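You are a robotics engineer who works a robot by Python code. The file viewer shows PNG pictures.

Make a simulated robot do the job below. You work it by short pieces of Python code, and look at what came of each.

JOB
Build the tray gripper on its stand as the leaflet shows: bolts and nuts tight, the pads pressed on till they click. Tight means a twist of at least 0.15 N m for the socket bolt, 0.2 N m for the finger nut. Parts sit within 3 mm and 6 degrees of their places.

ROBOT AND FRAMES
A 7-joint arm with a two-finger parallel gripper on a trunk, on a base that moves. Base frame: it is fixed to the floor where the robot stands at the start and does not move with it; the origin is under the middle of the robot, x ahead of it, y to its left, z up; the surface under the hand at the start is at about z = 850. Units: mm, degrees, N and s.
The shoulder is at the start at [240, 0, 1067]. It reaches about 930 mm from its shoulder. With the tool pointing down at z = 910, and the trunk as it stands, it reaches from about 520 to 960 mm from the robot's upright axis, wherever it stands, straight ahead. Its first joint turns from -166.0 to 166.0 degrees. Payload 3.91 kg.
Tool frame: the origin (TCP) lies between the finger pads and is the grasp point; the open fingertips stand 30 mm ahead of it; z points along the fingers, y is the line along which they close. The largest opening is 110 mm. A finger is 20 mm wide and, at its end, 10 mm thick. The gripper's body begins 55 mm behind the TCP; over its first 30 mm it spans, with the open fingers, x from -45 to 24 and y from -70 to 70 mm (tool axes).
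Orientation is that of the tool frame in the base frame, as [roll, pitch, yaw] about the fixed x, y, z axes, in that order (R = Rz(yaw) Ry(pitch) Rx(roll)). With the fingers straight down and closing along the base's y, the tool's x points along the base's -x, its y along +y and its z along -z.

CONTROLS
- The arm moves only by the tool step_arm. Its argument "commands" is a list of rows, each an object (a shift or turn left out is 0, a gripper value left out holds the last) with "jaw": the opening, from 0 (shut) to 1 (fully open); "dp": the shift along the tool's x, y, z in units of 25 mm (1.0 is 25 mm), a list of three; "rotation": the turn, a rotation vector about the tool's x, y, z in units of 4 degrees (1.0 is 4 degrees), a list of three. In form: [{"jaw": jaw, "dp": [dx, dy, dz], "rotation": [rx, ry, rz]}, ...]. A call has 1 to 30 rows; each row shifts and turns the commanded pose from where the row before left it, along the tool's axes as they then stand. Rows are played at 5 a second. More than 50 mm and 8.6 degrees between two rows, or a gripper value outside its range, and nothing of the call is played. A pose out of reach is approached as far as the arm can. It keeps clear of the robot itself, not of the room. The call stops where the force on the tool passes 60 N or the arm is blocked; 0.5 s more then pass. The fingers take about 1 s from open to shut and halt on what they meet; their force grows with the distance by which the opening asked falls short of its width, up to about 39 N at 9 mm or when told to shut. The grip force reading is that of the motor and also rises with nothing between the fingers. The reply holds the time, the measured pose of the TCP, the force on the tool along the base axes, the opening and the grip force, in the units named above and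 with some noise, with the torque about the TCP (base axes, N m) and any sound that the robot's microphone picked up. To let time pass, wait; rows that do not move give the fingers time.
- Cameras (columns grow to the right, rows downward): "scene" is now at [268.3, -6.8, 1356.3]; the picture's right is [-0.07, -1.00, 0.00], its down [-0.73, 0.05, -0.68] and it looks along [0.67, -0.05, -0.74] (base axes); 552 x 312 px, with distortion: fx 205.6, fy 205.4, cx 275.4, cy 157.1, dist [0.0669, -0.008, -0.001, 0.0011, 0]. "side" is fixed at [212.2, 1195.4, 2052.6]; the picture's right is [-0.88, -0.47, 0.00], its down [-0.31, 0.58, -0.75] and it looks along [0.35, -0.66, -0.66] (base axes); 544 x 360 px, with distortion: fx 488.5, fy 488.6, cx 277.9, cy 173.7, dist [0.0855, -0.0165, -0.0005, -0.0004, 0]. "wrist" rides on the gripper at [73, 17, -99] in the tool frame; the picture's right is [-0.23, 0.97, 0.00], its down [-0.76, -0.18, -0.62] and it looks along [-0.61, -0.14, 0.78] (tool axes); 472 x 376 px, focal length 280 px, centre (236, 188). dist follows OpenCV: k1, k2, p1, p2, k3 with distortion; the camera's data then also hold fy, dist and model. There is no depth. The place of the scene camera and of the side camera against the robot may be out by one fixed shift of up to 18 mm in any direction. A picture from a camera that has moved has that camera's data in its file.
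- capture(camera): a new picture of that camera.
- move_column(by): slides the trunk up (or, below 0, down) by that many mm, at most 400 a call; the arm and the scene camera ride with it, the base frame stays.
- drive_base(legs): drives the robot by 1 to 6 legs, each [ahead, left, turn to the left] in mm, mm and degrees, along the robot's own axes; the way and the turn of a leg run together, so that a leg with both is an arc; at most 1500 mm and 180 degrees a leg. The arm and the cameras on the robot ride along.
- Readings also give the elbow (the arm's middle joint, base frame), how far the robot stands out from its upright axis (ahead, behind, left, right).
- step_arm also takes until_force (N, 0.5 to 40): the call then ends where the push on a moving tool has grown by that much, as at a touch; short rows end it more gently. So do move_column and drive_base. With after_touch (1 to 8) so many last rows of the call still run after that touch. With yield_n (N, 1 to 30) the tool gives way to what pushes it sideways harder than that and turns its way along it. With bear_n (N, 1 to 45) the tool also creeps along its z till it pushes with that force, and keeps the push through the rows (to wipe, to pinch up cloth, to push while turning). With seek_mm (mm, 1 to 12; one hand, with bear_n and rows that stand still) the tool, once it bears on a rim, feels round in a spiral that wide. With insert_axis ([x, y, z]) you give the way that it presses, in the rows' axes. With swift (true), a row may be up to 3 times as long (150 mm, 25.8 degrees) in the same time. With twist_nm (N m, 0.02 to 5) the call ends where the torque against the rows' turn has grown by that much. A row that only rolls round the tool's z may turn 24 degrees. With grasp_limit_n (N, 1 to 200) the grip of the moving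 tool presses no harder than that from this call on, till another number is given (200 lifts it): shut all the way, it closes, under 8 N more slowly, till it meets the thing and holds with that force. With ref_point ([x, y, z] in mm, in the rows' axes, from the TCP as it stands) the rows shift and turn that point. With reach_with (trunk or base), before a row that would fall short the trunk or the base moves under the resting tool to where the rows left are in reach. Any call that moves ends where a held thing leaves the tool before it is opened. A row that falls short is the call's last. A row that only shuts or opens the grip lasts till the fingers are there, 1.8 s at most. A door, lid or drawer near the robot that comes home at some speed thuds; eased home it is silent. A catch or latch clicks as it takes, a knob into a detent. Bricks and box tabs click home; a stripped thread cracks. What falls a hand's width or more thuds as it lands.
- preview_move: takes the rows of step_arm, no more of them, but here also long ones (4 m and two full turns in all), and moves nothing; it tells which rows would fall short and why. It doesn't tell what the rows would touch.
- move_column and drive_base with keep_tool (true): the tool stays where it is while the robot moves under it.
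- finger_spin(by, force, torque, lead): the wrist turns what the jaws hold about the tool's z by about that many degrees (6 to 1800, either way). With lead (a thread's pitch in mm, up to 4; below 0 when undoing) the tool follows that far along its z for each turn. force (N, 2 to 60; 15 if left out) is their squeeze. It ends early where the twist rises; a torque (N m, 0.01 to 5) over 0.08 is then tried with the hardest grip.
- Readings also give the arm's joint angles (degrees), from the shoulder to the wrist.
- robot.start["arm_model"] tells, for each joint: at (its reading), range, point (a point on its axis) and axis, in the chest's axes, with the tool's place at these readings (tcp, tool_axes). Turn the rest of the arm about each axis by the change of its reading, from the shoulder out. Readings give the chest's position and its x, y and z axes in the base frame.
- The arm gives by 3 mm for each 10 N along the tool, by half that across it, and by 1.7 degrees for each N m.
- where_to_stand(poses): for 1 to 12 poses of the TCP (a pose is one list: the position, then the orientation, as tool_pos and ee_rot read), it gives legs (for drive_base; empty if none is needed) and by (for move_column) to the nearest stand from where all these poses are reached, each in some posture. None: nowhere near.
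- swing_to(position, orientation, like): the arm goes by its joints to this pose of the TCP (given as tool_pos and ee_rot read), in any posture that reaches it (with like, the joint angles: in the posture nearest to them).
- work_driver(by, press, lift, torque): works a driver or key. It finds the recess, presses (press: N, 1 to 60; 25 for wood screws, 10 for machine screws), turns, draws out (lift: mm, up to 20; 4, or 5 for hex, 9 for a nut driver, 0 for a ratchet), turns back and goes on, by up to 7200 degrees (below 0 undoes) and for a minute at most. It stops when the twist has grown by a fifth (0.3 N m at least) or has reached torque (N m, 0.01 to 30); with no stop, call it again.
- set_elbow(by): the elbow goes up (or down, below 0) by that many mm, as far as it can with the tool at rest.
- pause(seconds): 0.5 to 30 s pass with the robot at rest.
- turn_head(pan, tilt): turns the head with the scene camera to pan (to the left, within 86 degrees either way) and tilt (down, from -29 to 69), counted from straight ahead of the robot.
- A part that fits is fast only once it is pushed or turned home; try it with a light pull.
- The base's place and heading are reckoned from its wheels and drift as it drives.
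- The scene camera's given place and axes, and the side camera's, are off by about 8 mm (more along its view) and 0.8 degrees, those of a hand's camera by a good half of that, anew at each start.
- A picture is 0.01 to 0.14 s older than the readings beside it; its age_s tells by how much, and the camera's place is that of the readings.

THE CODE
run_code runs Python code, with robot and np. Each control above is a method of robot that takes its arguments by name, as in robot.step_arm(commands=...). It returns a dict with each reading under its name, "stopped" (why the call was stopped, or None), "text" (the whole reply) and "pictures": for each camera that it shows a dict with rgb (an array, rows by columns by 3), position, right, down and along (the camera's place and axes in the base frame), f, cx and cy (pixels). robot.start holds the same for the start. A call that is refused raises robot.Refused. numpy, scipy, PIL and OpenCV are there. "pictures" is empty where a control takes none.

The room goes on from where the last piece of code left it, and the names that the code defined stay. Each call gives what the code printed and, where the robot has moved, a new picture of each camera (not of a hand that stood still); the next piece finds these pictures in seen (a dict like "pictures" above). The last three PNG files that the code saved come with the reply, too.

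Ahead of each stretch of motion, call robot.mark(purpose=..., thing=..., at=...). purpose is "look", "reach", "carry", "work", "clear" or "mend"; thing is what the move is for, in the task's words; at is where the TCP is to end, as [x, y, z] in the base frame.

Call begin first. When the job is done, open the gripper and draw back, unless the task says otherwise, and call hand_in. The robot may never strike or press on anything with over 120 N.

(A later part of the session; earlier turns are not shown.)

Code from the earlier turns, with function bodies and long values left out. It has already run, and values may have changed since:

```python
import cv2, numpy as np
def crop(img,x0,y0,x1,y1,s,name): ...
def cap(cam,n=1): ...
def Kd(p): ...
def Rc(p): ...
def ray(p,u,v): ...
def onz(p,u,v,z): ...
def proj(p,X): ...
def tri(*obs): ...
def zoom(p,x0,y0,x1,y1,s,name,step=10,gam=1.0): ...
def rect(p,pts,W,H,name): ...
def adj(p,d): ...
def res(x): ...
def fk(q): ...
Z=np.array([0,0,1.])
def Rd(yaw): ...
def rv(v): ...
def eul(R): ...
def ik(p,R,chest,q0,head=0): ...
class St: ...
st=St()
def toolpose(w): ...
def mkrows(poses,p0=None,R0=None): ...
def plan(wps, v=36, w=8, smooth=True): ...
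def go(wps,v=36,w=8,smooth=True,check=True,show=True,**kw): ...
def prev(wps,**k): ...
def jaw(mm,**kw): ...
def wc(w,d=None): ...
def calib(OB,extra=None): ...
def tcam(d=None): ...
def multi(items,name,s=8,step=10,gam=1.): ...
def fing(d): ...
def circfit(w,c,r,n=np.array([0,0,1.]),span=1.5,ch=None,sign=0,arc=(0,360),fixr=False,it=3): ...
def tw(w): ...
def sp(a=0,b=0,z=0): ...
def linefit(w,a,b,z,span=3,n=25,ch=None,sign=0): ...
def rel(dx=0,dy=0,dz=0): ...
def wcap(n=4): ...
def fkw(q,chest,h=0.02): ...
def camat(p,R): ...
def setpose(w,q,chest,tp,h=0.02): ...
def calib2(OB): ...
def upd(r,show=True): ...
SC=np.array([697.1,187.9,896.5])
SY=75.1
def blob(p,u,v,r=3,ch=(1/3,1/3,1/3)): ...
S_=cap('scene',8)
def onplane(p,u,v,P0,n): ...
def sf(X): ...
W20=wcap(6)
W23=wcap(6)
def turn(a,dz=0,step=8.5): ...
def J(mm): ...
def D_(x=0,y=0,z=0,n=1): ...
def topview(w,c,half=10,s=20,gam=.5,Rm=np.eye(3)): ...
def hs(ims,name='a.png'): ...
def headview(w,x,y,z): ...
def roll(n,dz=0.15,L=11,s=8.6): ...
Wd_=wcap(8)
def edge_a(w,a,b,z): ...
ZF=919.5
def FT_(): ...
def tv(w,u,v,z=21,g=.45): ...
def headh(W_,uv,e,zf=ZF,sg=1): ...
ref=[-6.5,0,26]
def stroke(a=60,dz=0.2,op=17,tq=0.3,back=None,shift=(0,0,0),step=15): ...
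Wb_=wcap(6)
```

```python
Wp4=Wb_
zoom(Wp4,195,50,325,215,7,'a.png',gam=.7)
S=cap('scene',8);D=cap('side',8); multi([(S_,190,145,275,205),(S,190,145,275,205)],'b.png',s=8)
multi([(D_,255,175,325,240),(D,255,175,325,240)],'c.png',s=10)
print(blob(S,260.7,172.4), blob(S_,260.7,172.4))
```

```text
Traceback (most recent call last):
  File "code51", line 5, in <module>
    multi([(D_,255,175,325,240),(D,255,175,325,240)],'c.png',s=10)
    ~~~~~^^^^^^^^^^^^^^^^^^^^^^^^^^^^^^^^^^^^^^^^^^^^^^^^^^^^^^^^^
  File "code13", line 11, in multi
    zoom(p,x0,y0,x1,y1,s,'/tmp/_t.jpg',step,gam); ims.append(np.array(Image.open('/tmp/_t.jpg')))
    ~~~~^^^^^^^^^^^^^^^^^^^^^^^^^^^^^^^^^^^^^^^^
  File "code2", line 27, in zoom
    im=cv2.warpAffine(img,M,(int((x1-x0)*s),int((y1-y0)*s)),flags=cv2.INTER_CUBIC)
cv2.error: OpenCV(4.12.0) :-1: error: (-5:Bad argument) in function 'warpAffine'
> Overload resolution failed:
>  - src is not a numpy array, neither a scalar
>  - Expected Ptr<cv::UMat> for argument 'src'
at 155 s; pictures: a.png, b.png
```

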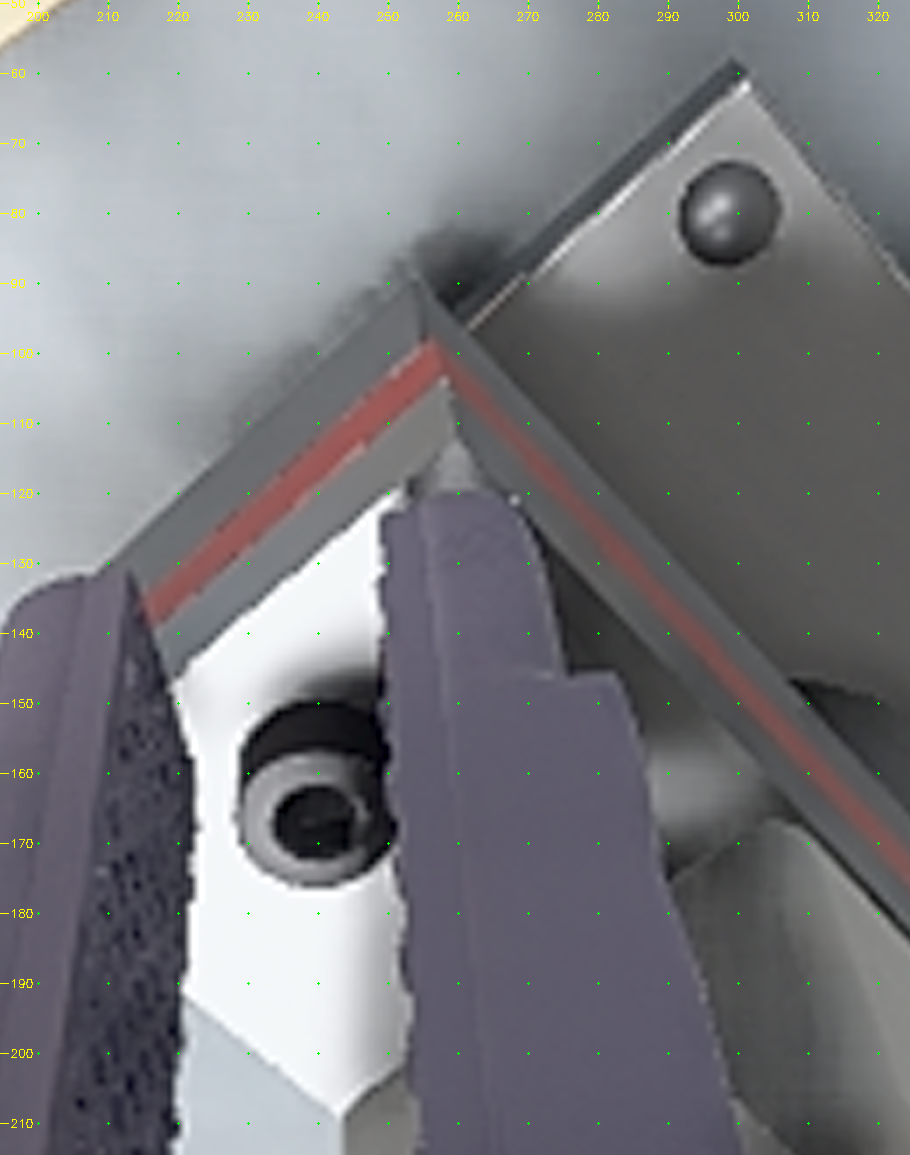

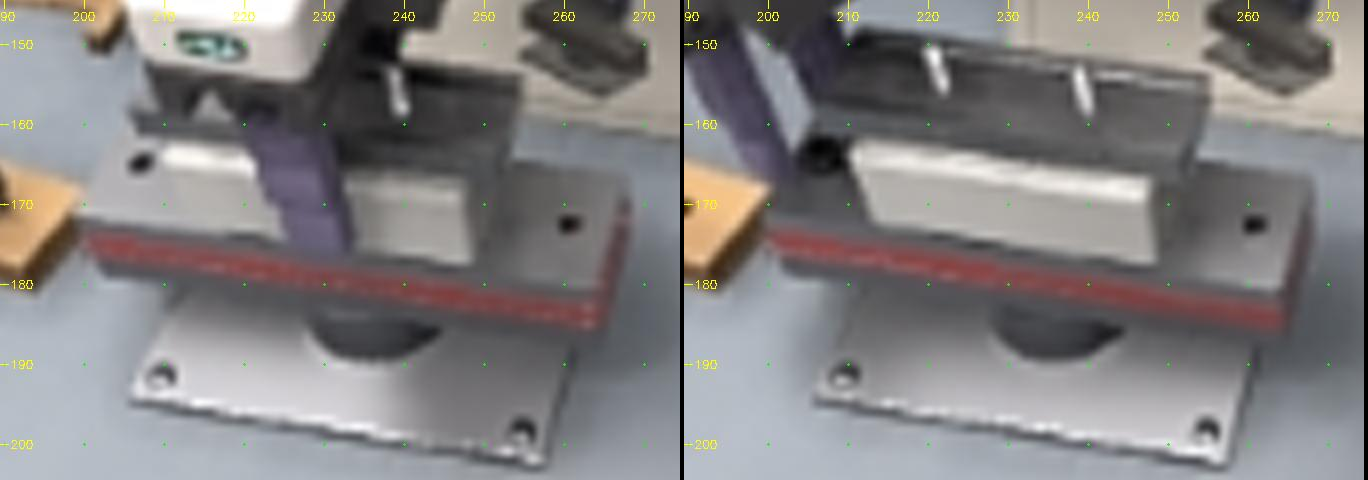

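```python
n=Rd(SY)[:,0]; m=Rd(SY)[:,1]
def prof(W_,u,v0,v1):
    g=W_['rgb'][v0:v1,u].astype(int); print([(v0+i,*a.tolist()) for i,a in enumerate(g)])
w=wc(Wp4)
c=onz(w,259.8,112.3,ZF); print('corner',sf(c))
print([sf(onplane(w,*uv,c,n)).round(1) for uv in [(252.8,87.5),(256,98),(257.5,103.5)]])
c=onz(w,235,132.8,ZF); print('edge',sf(c)); print([sf(onplane(w,235,v,c,n)).round(1) for v in (105.3,116.7,123.2)])
prof(Wp4,235,100,136)
a=sf(c)[0]-14
print('head top',sf(onplane(w,239.6,166.6,sp(a),n)))
for z in (922,924,926,928): print(z,sf(onz(w,239.6,166.6,z)), circfit(w,onz(w,239.6,166.6,z),6.5,arc=(150,250),sign=1,fixr=True)[0])
w=wc(Wd_); c=onz(w,235,125.6,ZF); print('edge',sf(c)); print([sf(onplane(w,235,v,c,n)).round(1) for v in (99.8,109.5,116)])
prof(Wd_,235,95,130)
w=wc(W23); c=onz(w,235,124.6,ZF); print('edge',sf(c)); prof(W23,235,95,130)
```

```text
corner [ 89.86  26.74 919.5 ]
[array([ 89.9,  24.4, 877.8]), array([ 89.9,  25.7, 898. ]), array([ 89.9,  26.1, 906.9])]
edge [ 90.29  10.21 919.5 ]
[array([ 90.3,   9.7, 881.4]), array([ 90.3,   9.9, 899. ]), array([ 90.3,  10.1, 907.8])]
[(100, 105, 109, 113), (101, 94, 99, 102), (102, 90, 93, 96), (103, 84, 88, 91), (104, 79, 82, 85), (105, 79, 82, 85), (106, 82, 85, 88), (107, 72, 75, 78), (108, 71, 73, 76), (109, 74, 76, 79), (110, 74, 76, 79), (111, 73, 76, 79), (112, 74, 76, 79), (113, 73, 76, 79), (114, 74, 75, 79), (115, 80, 76, 79), (116, 87, 70, 73), (117, 87, 53, 54), (118, 112, 62, 62), (119, 118, 58, 58), (120, 121, 57, 56), (121, 119, 56, 55), (122, 113, 58, 57), (123, 102, 65, 66), (124, 111, 92, 95), (125, 98, 93, 97), (126, 93, 95, 99), (127, 92, 95, 100), (128, 92, 96, 100), (129, 92, 96, 100), (130, 91, 95, 99), (131, 84, 88, 92), (132, 86, 90, 94), (133, 232, 236, 239), (134, 243, 246, 249), (135,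 241, 246, 248)]
head top [ 76.29   0.24 925.37]
922 [ 74.66  -1.28 922.  ] [714.94 260.19 922.  ]
924 [ 75.63  -0.38 924.  ] [716.17 260.93 924.  ]
926 [ 76.6    0.53 926.  ] [717.41 261.67 926.  ]
928 [ 77.57   1.43 928.  ] [718.64 262.42 928.  ]
edge [ 91.06   4.62 919.5 ]
[array([ 91.1,   4.3, 885.2]), array([ 91.1,   4.4, 899.5]), array([ 91.1,   4.5, 908.1])]
[(95, 64, 66, 67), (96, 55, 58, 59), (97, 51, 54, 55), (98, 43, 45, 46), (99, 38, 40, 42), (100, 60, 62, 64), (101, 75, 77, 80), (102, 72, 75, 78), (103, 73, 76, 79), (104, 73, 76, 79), (105, 75, 78, 81), (106, 77, 80, 84), (107, 77, 80, 83), (108, 81, 78, 82), (109, 95, 73, 76), (110, 121, 67, 67), (111, 135, 56, 53), (112, 142, 54, 50), (113, 143, 53, 50), (114, 140, 54, 51), (115, 128, 57, 55), (116, 122, 81, 79), (117, 102, 87, 86), (118, 95, 92, 92), (119, 93, 92, 93), (120, 94, 95, 96), (121, 93, 94, 96), (122, 95, 98, 100), (123, 94, 97, 101), (124, 94, 96, 100), (125, 86, 88, 91), (126, 145, 146, 149), (127, 144, 145, 148), (128, 138, 140, 143), (129, 136, 137, 140)]
edge [ 91.03   1.68 919.5 ]
[(95, 64, 66, 68), (96, 56, 58, 59), (97, 53, 56, 57), (98, 48, 50, 52), (99, 48, 50, 52), (100, 86, 88, 90), (101, 72, 74, 77), (102, 71, 73, 76), (103, 72, 75, 78), (104, 72, 75, 78), (105, 73, 76, 80), (106, 75, 78, 82), (107, 74, 78, 82), (108, 74, 76, 80), (109, 78, 72, 74), (110, 148, 118, 120), (111, 118, 57, 56), (112, 132, 51, 49), (113, 136, 54, 50), (114, 124, 57, 54), (115, 117, 78, 78), (116, 98, 84, 84), (117, 91, 88, 89), (118, 89, 89, 90), (119, 91, 91, 92), (120, 91, 92, 94), (121, 94, 96, 98), (122, 92, 94, 97), (123, 91, 93, 97), (124, 84, 86, 90), (125, 144, 145, 149), (126, 134, 136, 139), (127, 131, 132, 135), (128, 128, 129, 131), (129, 126, 127, 129)]
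at 155 s; pictures: none, as the robot has not moved
```

```python
t=tw(Wp4); h=onz(t,239.6,166.6,st.p[2]-927.3); print(h,st.p)
HB=st.p+st.R@h; print(sf(HB))
R=Rd(SY+16); ref=[-2,0,26]
p=HB-R@np.array([-2,-0.3,0]); p[2]=950.9
go([(st.p*0.6+p*0.4,Rd(SY-8)),(p,R)],smooth=False)
Wa_=wcap(); multi([(Wa_,200,110,270,190)],'b.png',s=10,gam=.55)
print(proj(tcam(),[-2,-.3,23.6]))
```

```text
[-10.35  -0.07  23.12] [725.31 269.43 950.42]
[ 77.21   1.1  927.26]
t 157.0 p [716.32 262.73 949.37] e [-179.78    0.18   91.12] F [-0.7, 0.2, 0.4] T [0.0, 0.0, -0.01] w 17.0 g 0.0 stop None
   q [36.9, 105.1, -86.0, 114.6, -74.4, 87.5, -13.2] elb [609.1, -79.5, 1164.7] chest [209.9, 98.1, 1065.9]
[[235.48 152.99]]
at 157 s; pictures: scene, wrist, side, b.png
```

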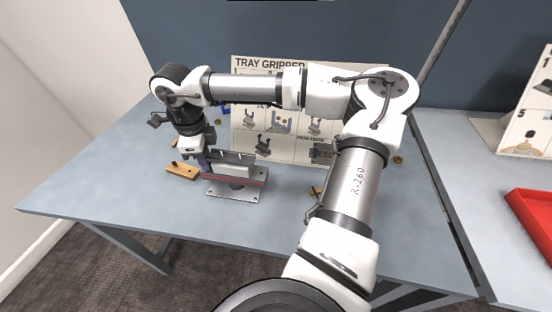

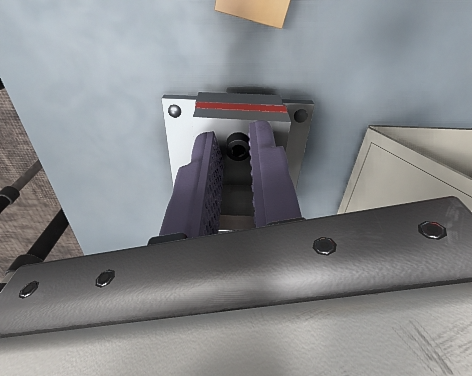

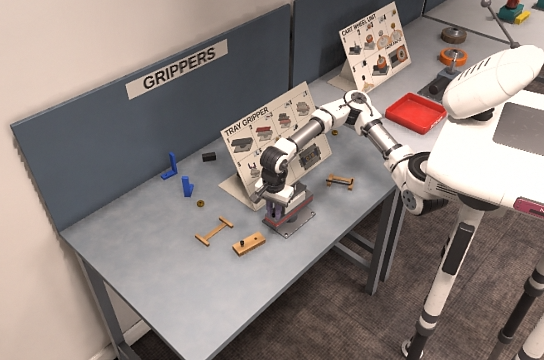

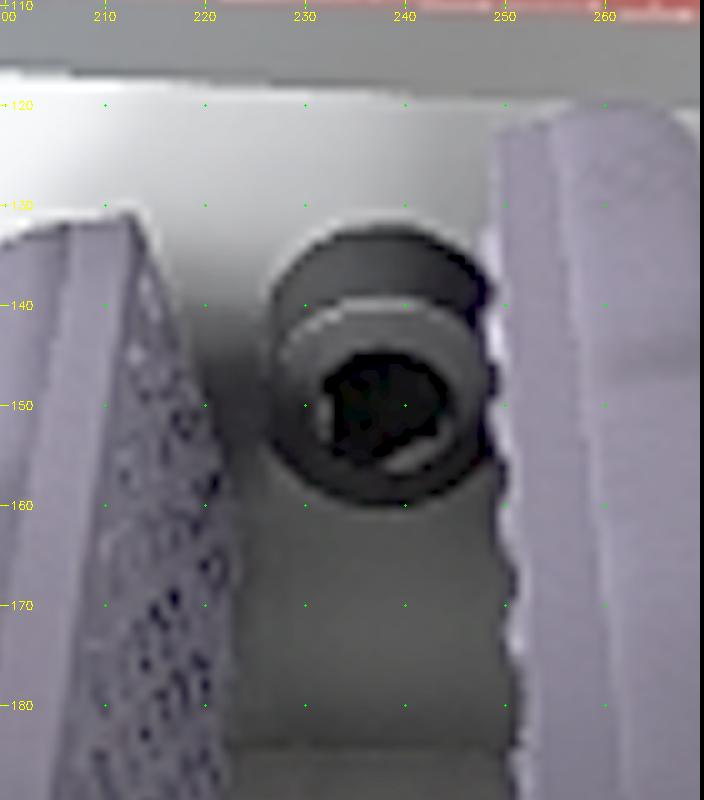

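```python
upd(robot.step_arm(commands=D_(1.8,1.0,-0.3)+J(0))); print(FT_())
Wb_=wcap()
upd(robot.step_arm(commands=turn(30,0,step=4),ref_point=ref,twist_nm=0.25)); print(FT_())
Wc_=wcap(); multi([(Wb_,200,110,270,190),(Wc_,200,110,270,190)],'b.png',s=10,gam=.55)
```

```text
t 157.9 p [717.76 263.69 949.75] e [-179.88    0.2    90.89] F [3.2, -0.1, 1.2] T [0.01, -0.05, -0.02] w 11.6 g 39.1 stop None
   q [36.7, 105.2, -86.0, 114.4, -74.5, 87.5, -13.0] elb [607.5, -78.5, 1164.0] chest [210.1, 98.2, 1065.9]
[-0.2  3.2 -1.2]
t 161.4 p [718.63 264.17 949.42] e [179.93   0.36  61.46] F [1.1, 0.3, -0.2] T [0.0, -0.01, 0.19] w 12.1 g 39.1 stop None
   q [36.6, 108.2, -88.1, 114.1, -72.5, 84.7, 15.5] elb [603.6, -77.5, 1180.9] chest [210.0, 98.1, 1065.9]
[0.8 0.8 0.2]
at 161 s; pictures: scene, wrist, side, b.png
```

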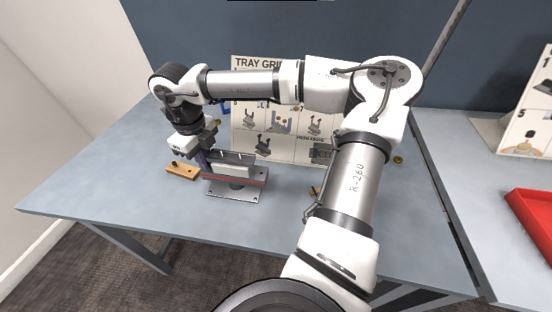

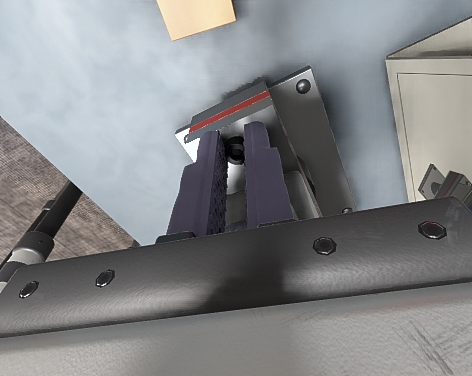

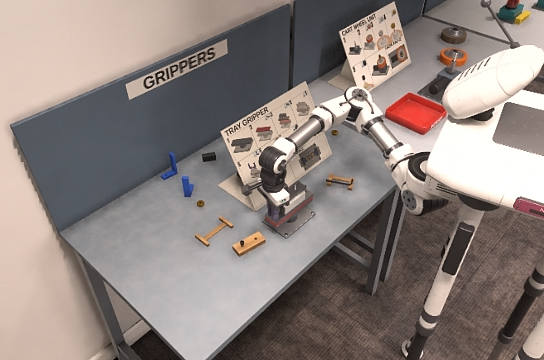

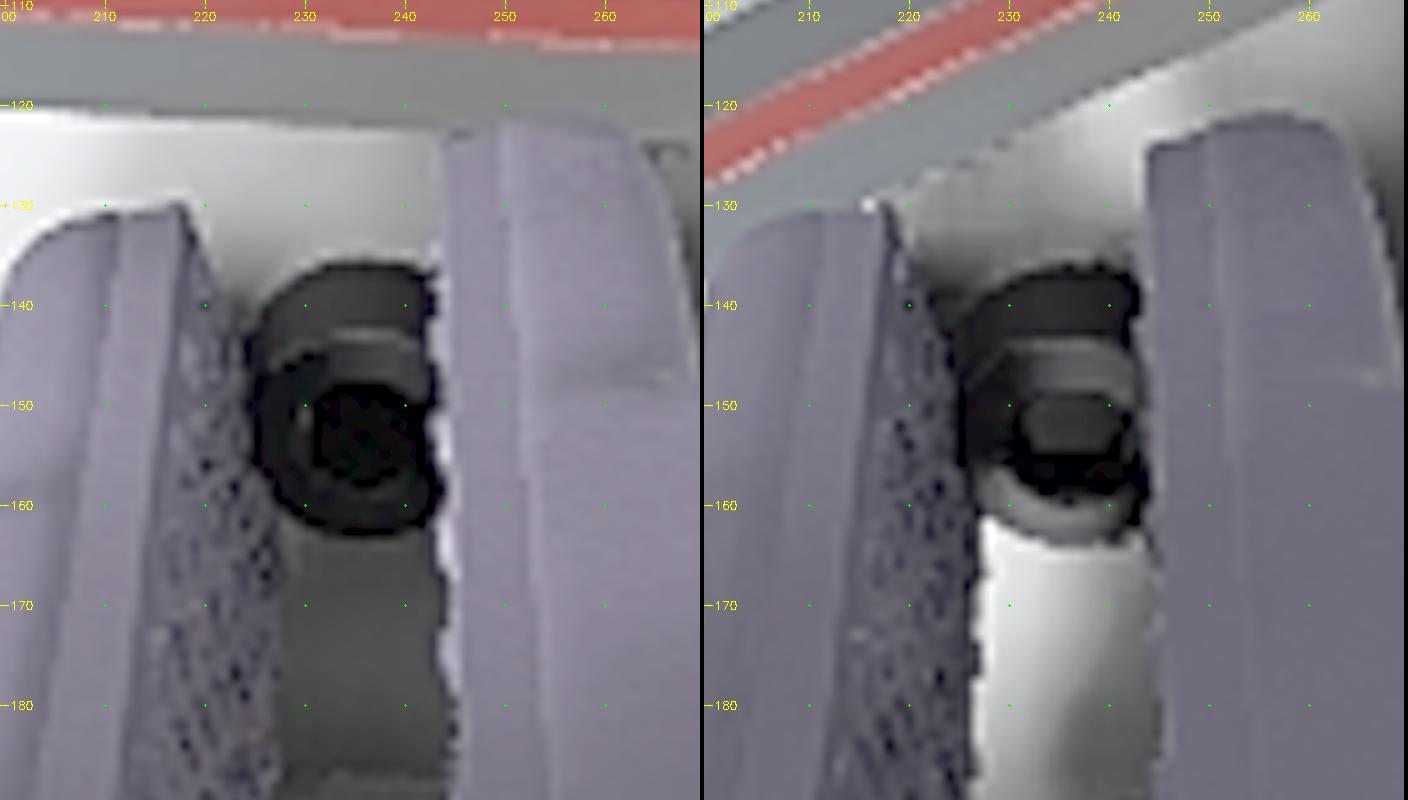

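```python
def meanT(k=4):
    Ts=[]
    for i in range(k):
        r=robot.pause(seconds=0.5); Ts.append(r['ft_torque']); 
    upd(r,False); print(np.array(Ts).T,np.mean(Ts,0),r['contact_force'])
meanT(3); print(st.r['text'])
```

```text
[[-0.04  0.12  0.06]
 [-0.07  0.07  0.08]
 [ 0.16  0.12  0.13]] [0.05 0.03 0.14] [1.0, 0.8, 0.3]
t: 162.9
tool_pos: [718.4, 264.3, 949.2]
ee_rot: [180.0, 0.5, 61.1]
contact_force: [1.0, 0.8, 0.3]
mean force: [0.68, 0.5, 0.52]
ft_torque: [0.06, 0.08, 0.13]
width: 12.1
grip_force: 39.2
joint angles: [36.6, 108.3, -88.1, 114.1, -72.5, 84.7, 15.8]
elbow: [603.6, -77.5, 1180.9]
trunk travel left (down, up): [-581.0, 101.0]
robot x, y, heading: [67.2, 97.6, 0.1]
stands out: [725.0, 340.0, 340.0, 340.0]
chest position: [210.0, 98.2, 1065.9]
chest axes: [[1.0, -0.0002, 0.0], [0.0002, 1.0, 0.0], [0.0, 0.0, 1.0]]
head pan, tilt: [-3.9, 47.4]
at 163 s; pictures: scene, wrist, side
```

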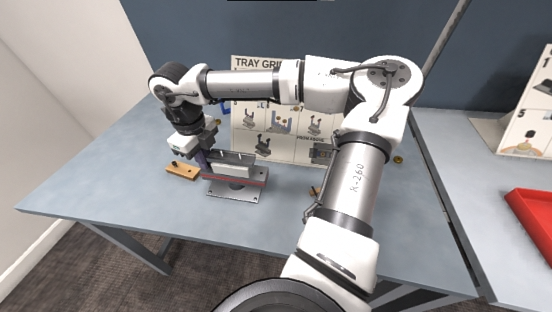

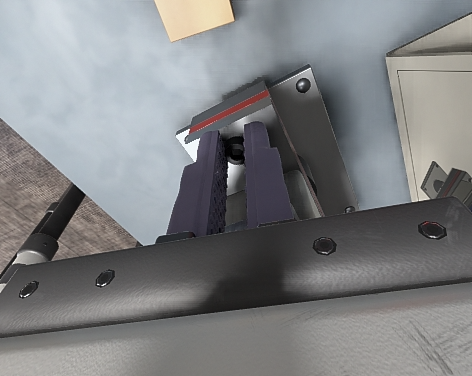

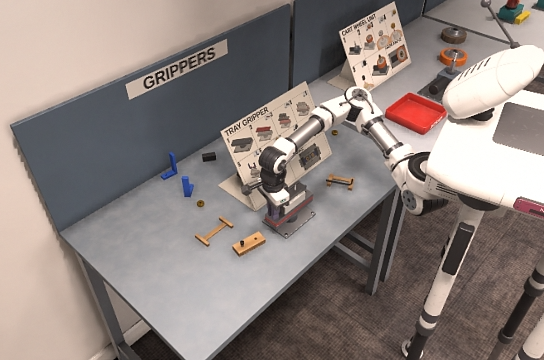

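```python
upd(robot.step_arm(commands=J(17)+turn(-25,0,step=8.5)+D_(0,0.3,0)+J(0),ref_point=ref)); print(FT_())
Wb_=wcap()
upd(robot.step_arm(commands=turn(25,0,step=5),ref_point=ref,twist_nm=0.2)); print(FT_()); print(st.r['text'])
Wc_=wcap(); multi([(Wb_,200,110,270,190),(Wc_,200,110,270,190)],'b.png',s=10,gam=.55)
```

```text
t 165.0 p [717.89 264.65 949.69] e [-179.48    0.37   86.26] F [-1.9, -0.4, 0.7] T [-0.01, -0.03, 0.02] w 11.4 g 39.0 stop None
   q [36.5, 105.7, -86.5, 114.0, -73.8, 87.2, -8.7] elb [605.7, -79.8, 1165.1] chest [209.9, 98.2, 1065.9]
[-0.5 -1.9 -0.7]
t 167.8 p [718.79 264.36 950.12] e [179.97   0.49  62.39] F [0.2, 0.0, -0.2] T [0.06, 0.03, -0.03] w 12.0 g 38.8 stop stopped in row 5: the torque grew by the amount asked; the commanded pose is now the measured one
   q [36.5, 108.3, -88.1, 114.0, -72.4, 84.8, 14.5] elb [603.9, -77.8, 1184.4] chest [209.9, 98.2, 1065.9]
[0.1 0.2 0.2]
t: 167.8
tool_pos: [718.5, 265.0, 950.3]
ee_rot: [179.9, 0.4, 62.3]
contact_force: [0.2, 0.0, -0.2]
ft_torque: [0.06, 0.03, -0.03]
width: 12.0
grip_force: 38.8
joint angles: [36.5, 108.3, -88.1, 114.0, -72.4, 84.8, 14.5]
elbow: [603.9, -77.8, 1184.4]
joints allow a turn about the tool's z of: [160.0, -190.0]
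trunk travel left (down, up): [-581.0, 101.0]
robot x, y, heading: [67.1, 97.6, 0.1]
stands out: [724.0, 340.0, 340.0, 340.0]
chest position: [209.9, 98.2, 1065.9]
chest axes: [[1.0, -0.0002, 0.0], [0.0002, 1.0, 0.0], [0.0, 0.0, 1.0]]
head pan, tilt: [-3.9, 47.4]
stopped in row 5: the torque grew by the amount asked; the commanded pose is now the measured one
at 168 s; pictures: scene, wrist, side, b.png
```

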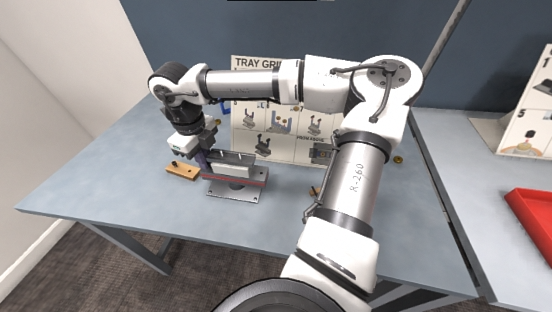

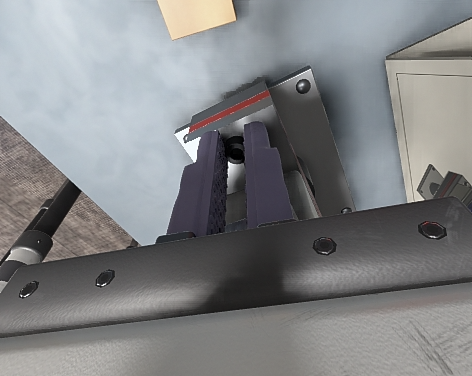

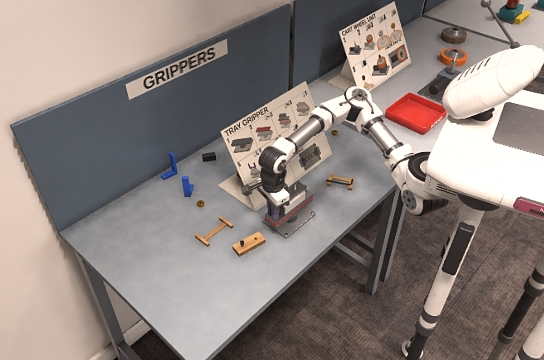

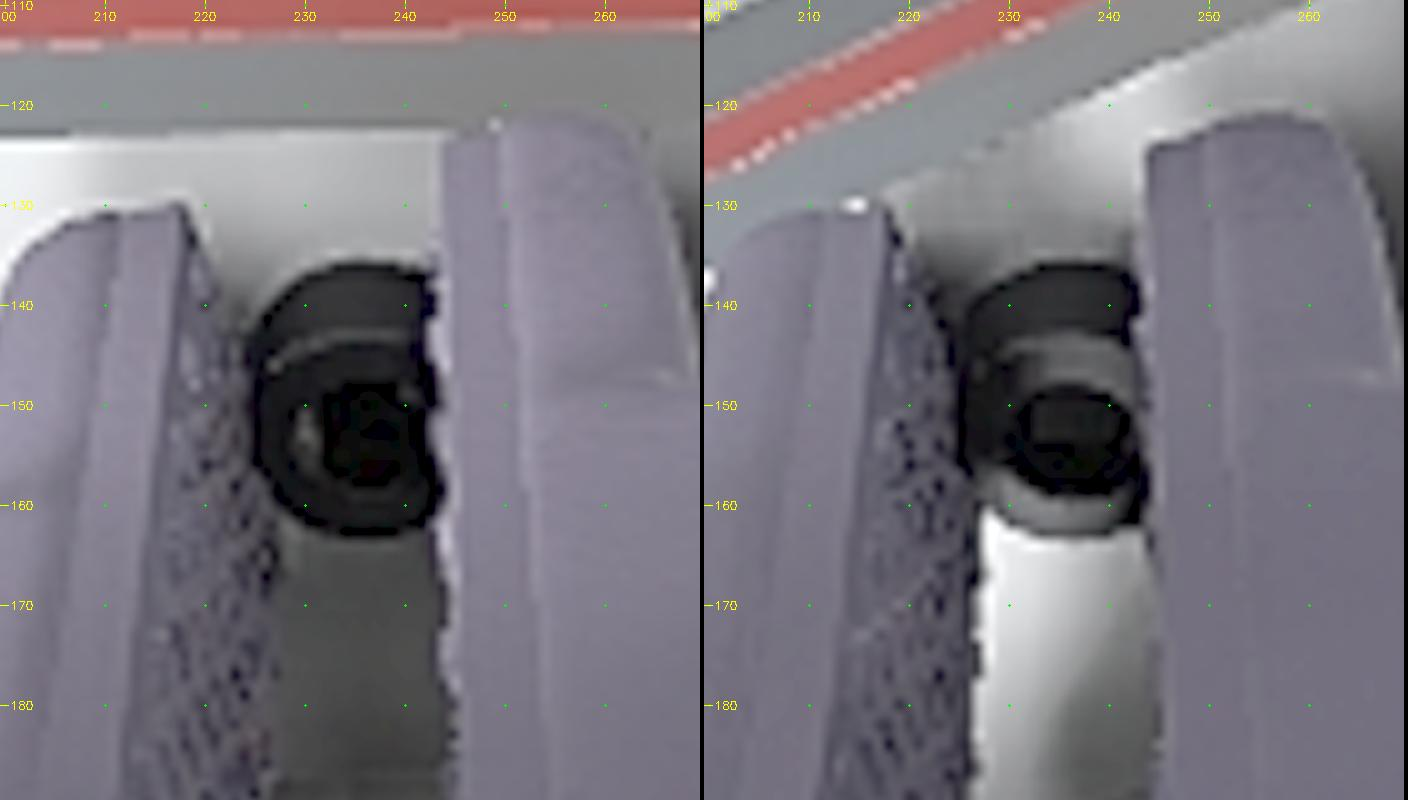

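```python
robot.mark(purpose='clear',thing='socket bolt',at=list(sp(95,0,85)))
jaw(22)
B1=onz(wc(W20),232.5,44.5,884.6); print(B1)
R=Rd(15); p=B1+R[:,0]*5
robot.mark(purpose='reach',thing='socket bolt',at=[p[0],p[1],906])
go([(sp(84,1,72),None,22,15),(sp(125,3,80),Rd(52),30),([p[0],p[1],960],Rd(20),30),([p[0],p[1],923],R,30,18)])
W24=wcap(6)
zoom(W24,180,90,310,210,8,'a.png',gam=.8)
print(proj(wc(W24),B1))
```

```text
t 168.5 p [718.82 264.17 950.15] e [179.92   0.48  62.93] F [-0.2, -0.7, 0.3] T [0.02, -0.01, 0.05] w 21.7 g 0.1 stop None
   q [36.5, 108.3, -88.1, 114.0, -72.5, 84.8, 14.0] elb [604.6, -75.1, 1181.5] chest [210.0, 98.1, 1065.9] mean force: [0.0, 0.39, -0.27]
[765.82 376.41 884.6 ]
t 171.2 p [770.63 377.38 922.76] e [179.99   0.27  14.65] F [-0.4, 0.9, -0.2] T [0.01, -0.03, 0.02] w 29.7 g 0.1 stop None
   q [15.7, 106.4, -96.5, 93.8, -73.7, 82.9, 61.5] elb [652.0, 39.8, 1163.7] chest [209.9, 98.2, 1066.1]
[[236.85 143.51]]
at 171 s; pictures: scene, wrist, side, a.png
```

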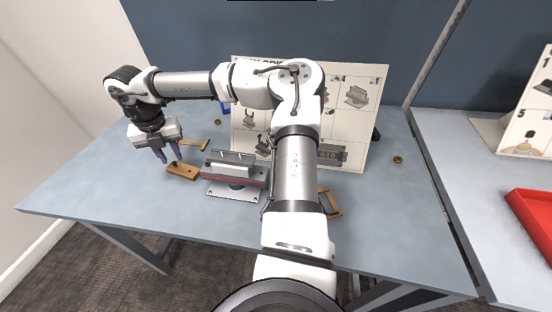

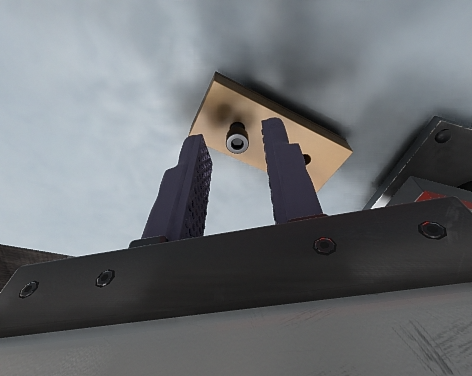

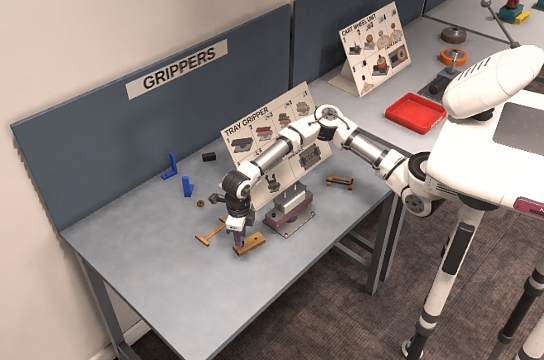

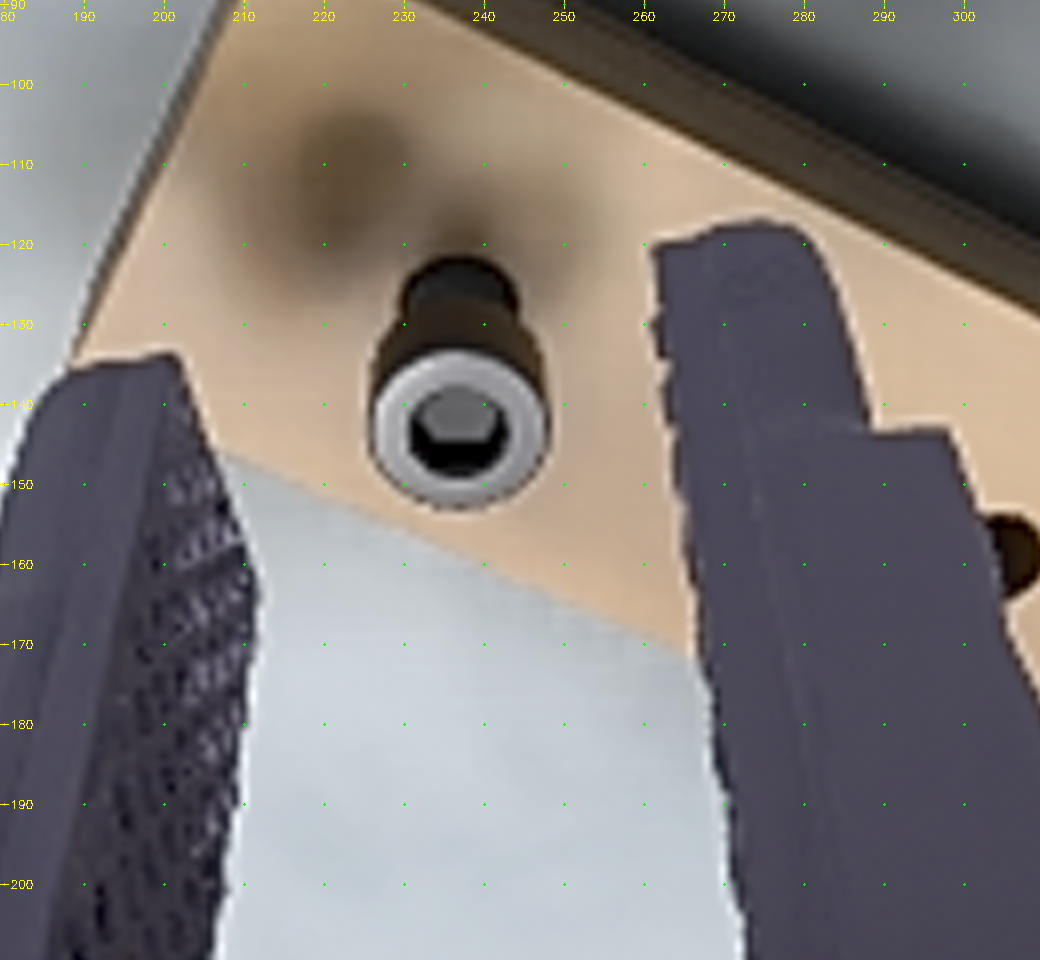

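```python
B=onz(wc(W24),236.9,143.2,884.6); p=B+R[:,0]*5.3+R[:,1]*0.3; p[2]=906.2
go([(p,R,None,10)])
jaw(0)
robot.mark(purpose='carry',thing='socket bolt',at=list(sp(-81.5,0,56)))
go([(st.p+[0,0,25],None,None,14),(st.p+[0,0,60],Rd(8),None,25),([745,320,1050],Rd(-20))])
ch=np.array([376.,499,1067])
for nm,p_,y in [('here',st.p,-20),('holeR',sp(-82,0,56),-105),('holeR',sp(-82,0,56),-135),('holeRup',sp(-82,0,160),-105)]:
    print(nm,*ik(p_,Rd(y),ch,np.array([100,108,-88,115,-72,85,90.])))
```

```text
t 172.2 p [772.01 377.3  906.54] e [179.79  -0.16  15.24] F [-0.3, -0.7, 0.2] T [0.03, -0.02, -0.01] w 29.7 g 0.0 stop None
   q [15.6, 105.3, -97.8, 94.3, -75.4, 81.5, 61.4] elb [656.6, 37.6, 1158.7] chest [209.9, 98.2, 1066.2]
t 173.2 p [772.25 377.47 906.41] e [179.82  -0.17  15.27] F [0.3, 0.4, 0.4] T [0.0, 0.0, 0.02] w 11.8 g 39.1 stop None
   q [15.6, 105.3, -97.8, 94.3, -75.4, 81.4, 61.3] elb [656.6, 37.6, 1158.7] chest [210.0, 98.2, 1066.1] mean force: [0.22, 0.19, -0.06]
t 175.5 p [ 742.33  319.74 1050.06] e [-179.87   -0.23  -20.09] F [-0.7, 0.2, -0.2] T [-0.02, -0.02, -0.02] w 11.8 g 39.3 stop None
   q [26.6, 112.8, -80.8, 99.0, -66.1, 94.8, 95.3] elb [620.4, -16.9, 1211.9] chest [209.9, 98.2, 1065.4]
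here [103.11 105.16 -63.18 129.28 -60.98  99.88  52.38] 0.0 [ 428.84  157.51 1176.48]
holeR [122.09 108.67 -87.88 114.69 -72.13  84.15  97.04] 0.0 [ 324.99  191.65 1183.43]
holeR [122.15 112.91 -90.58 114.69 -69.21  80.14 125.62] 0.0 [ 329.43  199.34 1206.8 ]
holeRup [122.44 113.76 -76.82 108.09 -63.33  94.19  94.44] 0.0 [ 330.07  205.22 1219.39]
at 175 s; pictures: scene, wrist, side
```

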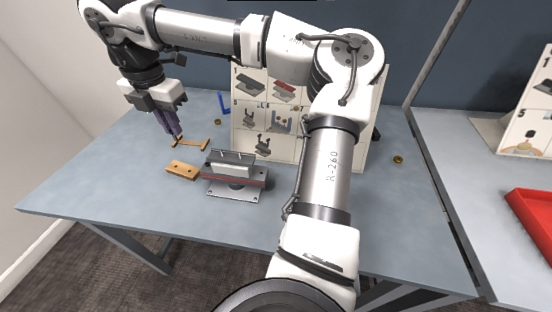

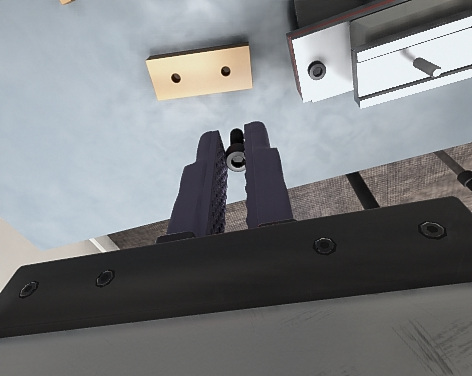

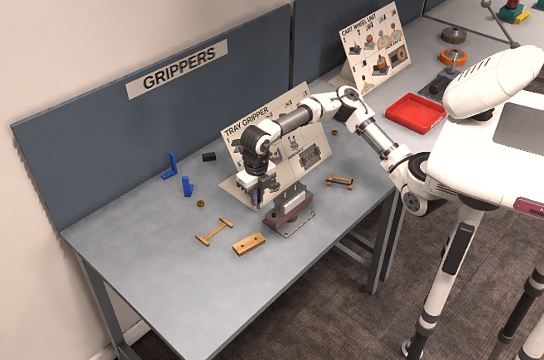

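```python
W25=wcap(6)
upd(robot.drive_base(legs=[[97,510,-20]],keep_tool=True)); print(st.r['robot x, y, heading'],st.r['stands out'])
W26=wcap(6); S26=cap('scene',8)
multi([(W25,280,0,472,120),(W26,280,0,472,120)],'a.png',s=4)
zoom(S26,150,60,400,230,5,'b.png')
```

```text
t 186.1 p [ 736.54  307.72 1050.8 ] e [-179.72   -0.22  -21.37] F [-0.1, 0.6, -0.4] T [0.01, -0.01, 0.0] w 11.8 g 39.1 stop None
   q [79.3, 97.0, -59.4, 129.6, -64.0, 107.8, 56.7] elb [443.5, 138.5, 1128.0] chest [382.7, 528.6, 1067.6]
[252.5, 580.5, -21.2] [650.0, 340.0, 340.0, 409.0]
at 186 s; pictures: scene, wrist, side, a.png, b.png
```

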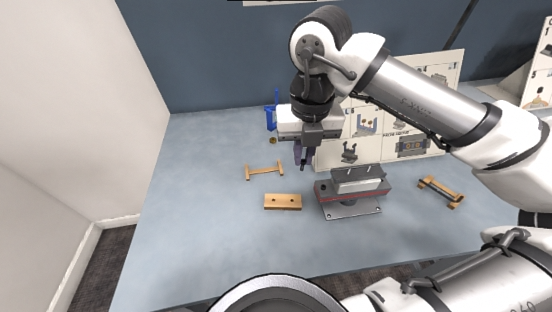

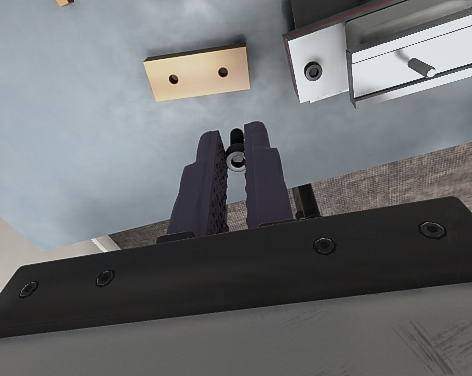

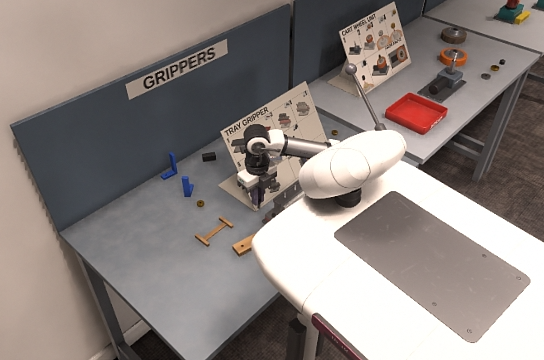

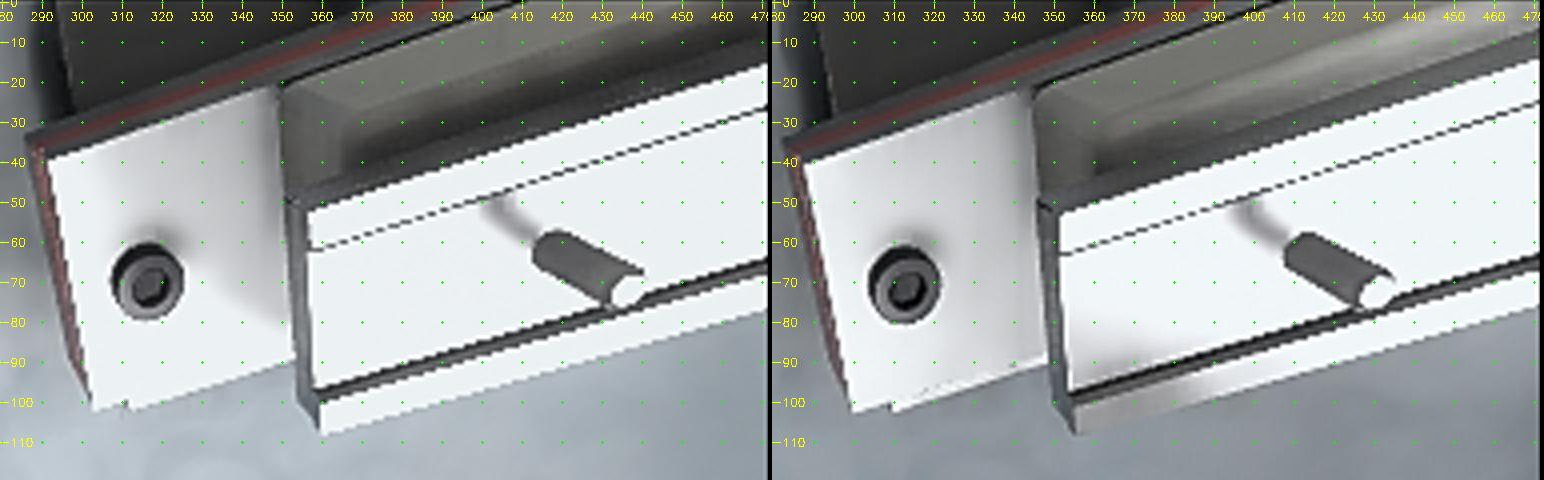

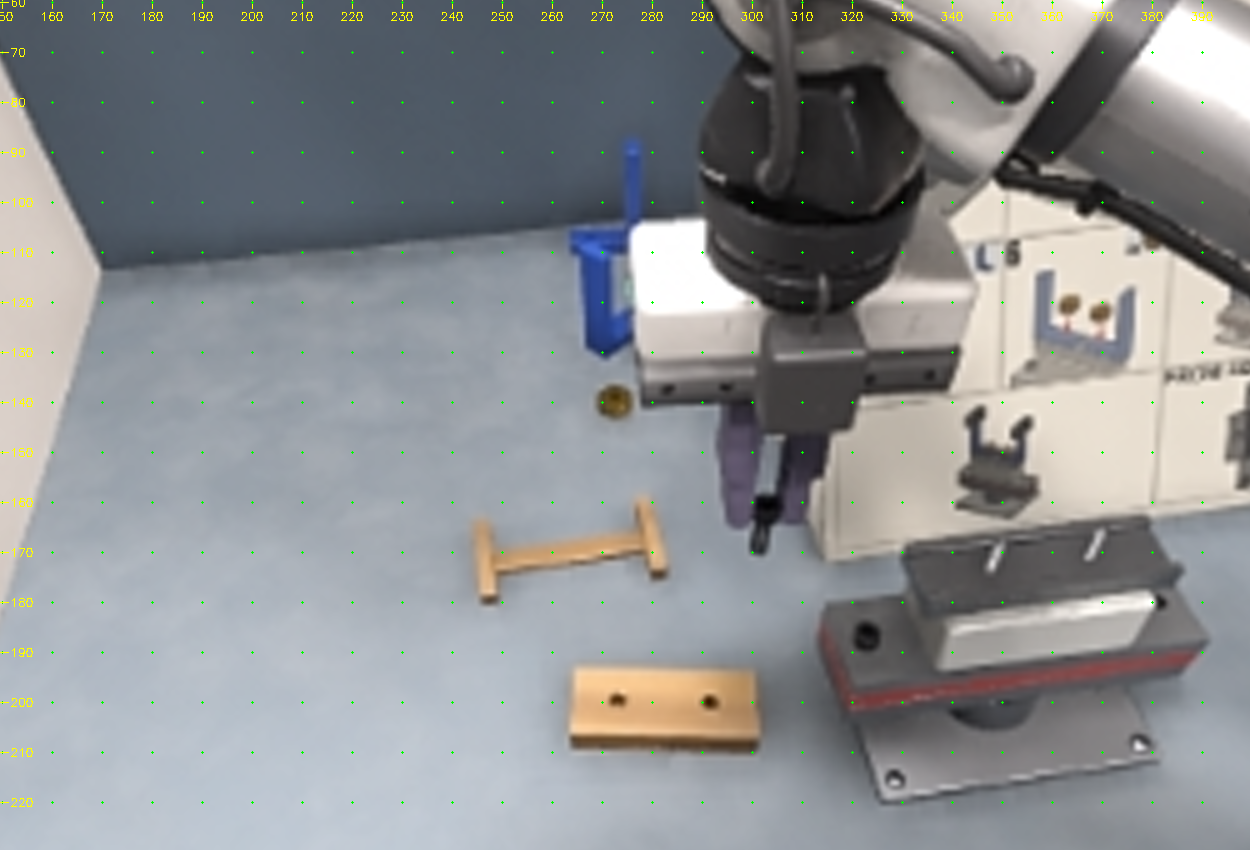

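```python
def rigid2(A,B):
    A=np.array(A)[:,:2];B=np.array(B)[:,:2];a=A-A.mean(0);b=B-B.mean(0)
    th=np.degrees(np.arctan2((a[:,0]*b[:,1]-a[:,1]*b[:,0]).sum(),(a*b).sum())); Rm=rv([0,0,th]); t=np.r_[B.mean(0)-Rm[:2,:2]@A.mean(0),0]
    print('th',round(th,2),'res',(A@Rm[:2,:2].T+t[:2]-B).round(2).tolist()); return th,Rm,t
prs=[((316,70.6),(312.7,71.4),927.5),((436,72),(430.3,73),986),(blob(W25,175.5,78,7),blob(W26,173.3,79.3,7),866),(blob(W25,225.5,71.5,7),blob(W26,222.8,72.5,7),866),((359.7,108.3),(355.3,108.3),968)]
th,Rm,tt=rigid2([onz(wc(W25),*a,z) for a,b,z in prs],[onz(wc(W26),*b,z) for a,b,z in prs])
SC_A,SY_A=SC.copy(),SY
SC=Rm@SC+tt; SY+=th; print(SC,SY)
def fromA(X): return SC+rv([0,0,SY-SY_A])@(np.array(X,float)-SC_A)
print(sf(onz(wc(W26),312.7,71.4,927.5)),sf(onz(wc(W26),430.3,73,986)))
R=Rd(SY-180)
wps=[(sp(-55,0,160),Rd(SY-170)),(sp(-86,0,150),R),(sp(-84,0,89),R,None,20)]
prev(wps); go(wps)
W27=wcap(6)
multi([(W27,185,90,290,200)],'a.png',s=8,gam=.7)
```

```text
th -0.98 res [[0.24, 0.28], [0.27, 0.05], [-0.13, -0.35], [-0.02, -0.15], [-0.36, 0.17]]
[689.81 179.68 896.5 ] 74.1197855093774
[ 77.9    1.24 927.5 ] [ 24.1   -1.04 986.  ]
every row is in reach
t 189.6 p [666.08  98.61 985.96] e [ 179.94   -0.07 -105.97] F [1.1, -0.9, -1.0] T [0.01, 0.01, 0.0] w 11.8 g 38.9 stop None
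   q [102.0, 104.8, -80.6, 113.4, -72.7, 92.6, 97.9] elb [317.1, 183.5, 1165.0] chest [382.3, 528.4, 1067.3]
at 190 s; pictures: scene, wrist, side, a.png
```

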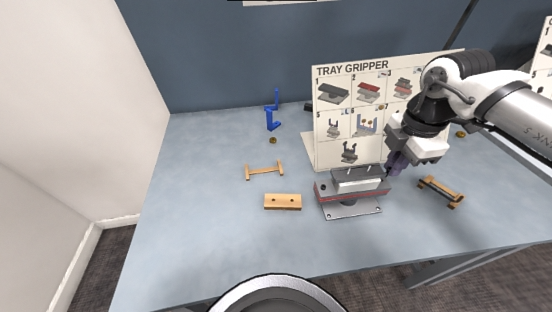

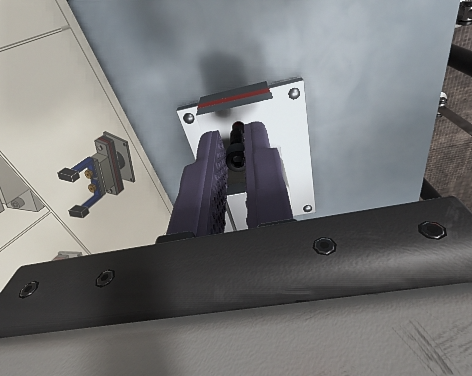

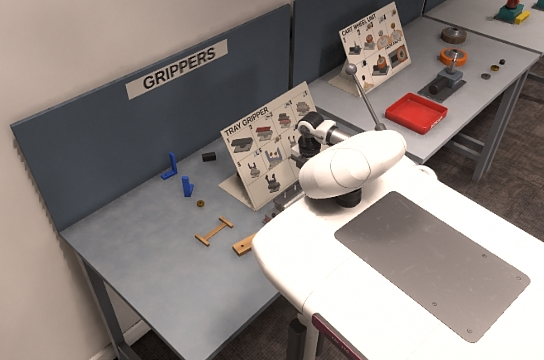

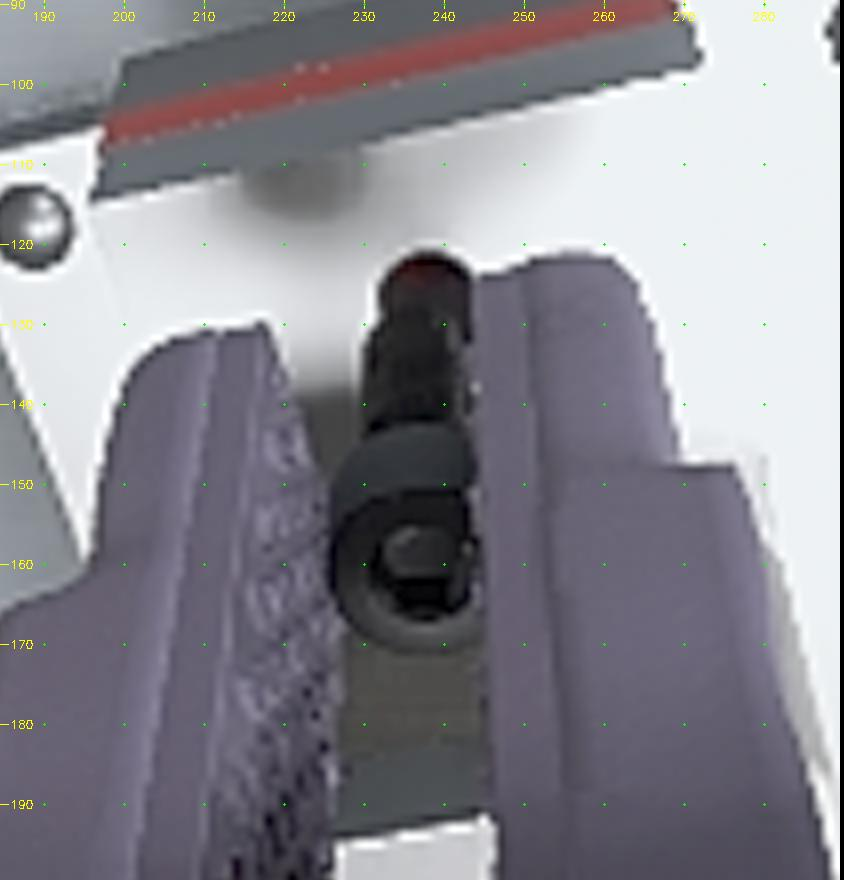

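```python
S27=cap('scene',10)
t=tw(W27); h=onz(t,237.3,161,22); print('head',h)
w=wc(W27); c=onz(w,238,126.4,ZF); ct=(c-st.p)@st.R; print(sf(c),ct, sf(onz(w,195.7,115,ZF)),sf(onz(w,272.7,97.5,ZF)))
d=ct-h; d[1]+=0.4
R=Rd(SY-180); p=rel(d[0],d[1],7)
go([(p,R,None,4),(p-Z*8,R,None,2.5),([p[0],p[1],950.8],R,None,4)],smooth=False,until_force=7)
W28=wcap(6); print(sf(st.p),FT_())
multi([(W27,195,100,280,200),(W28,195,100,280,200)],'a.png',s=8,gam=.7)
```

```text
head [-5.96 -0.27 22.  ]
[-76.51  -0.26 919.5 ] [-8.04 -0.43 66.45] [-90.32  23.83 919.5 ] [-90.01 -25.05 919.5 ]
t 192.7 p [667.72 101.18 953.  ] e [ 179.99    0.03 -105.85] F [-0.2, 2.9, 0.4] T [0.05, -0.04, -0.01] w 11.7 g 38.7 stop stopped in row 11: the force on the tool changed by as much as was asked; the commanded pose now lies on the row's line, as far along as the tool got
   q [101.8, 102.8, -84.1, 115.2, -75.9, 89.8, 98.8] elb [312.3, 176.9, 1151.5] chest [382.2, 528.5, 1067.3]
[-81.55   0.23 953.  ] [-2.7  1.  -0.4]
at 193 s; pictures: scene, wrist, side, a.png
```

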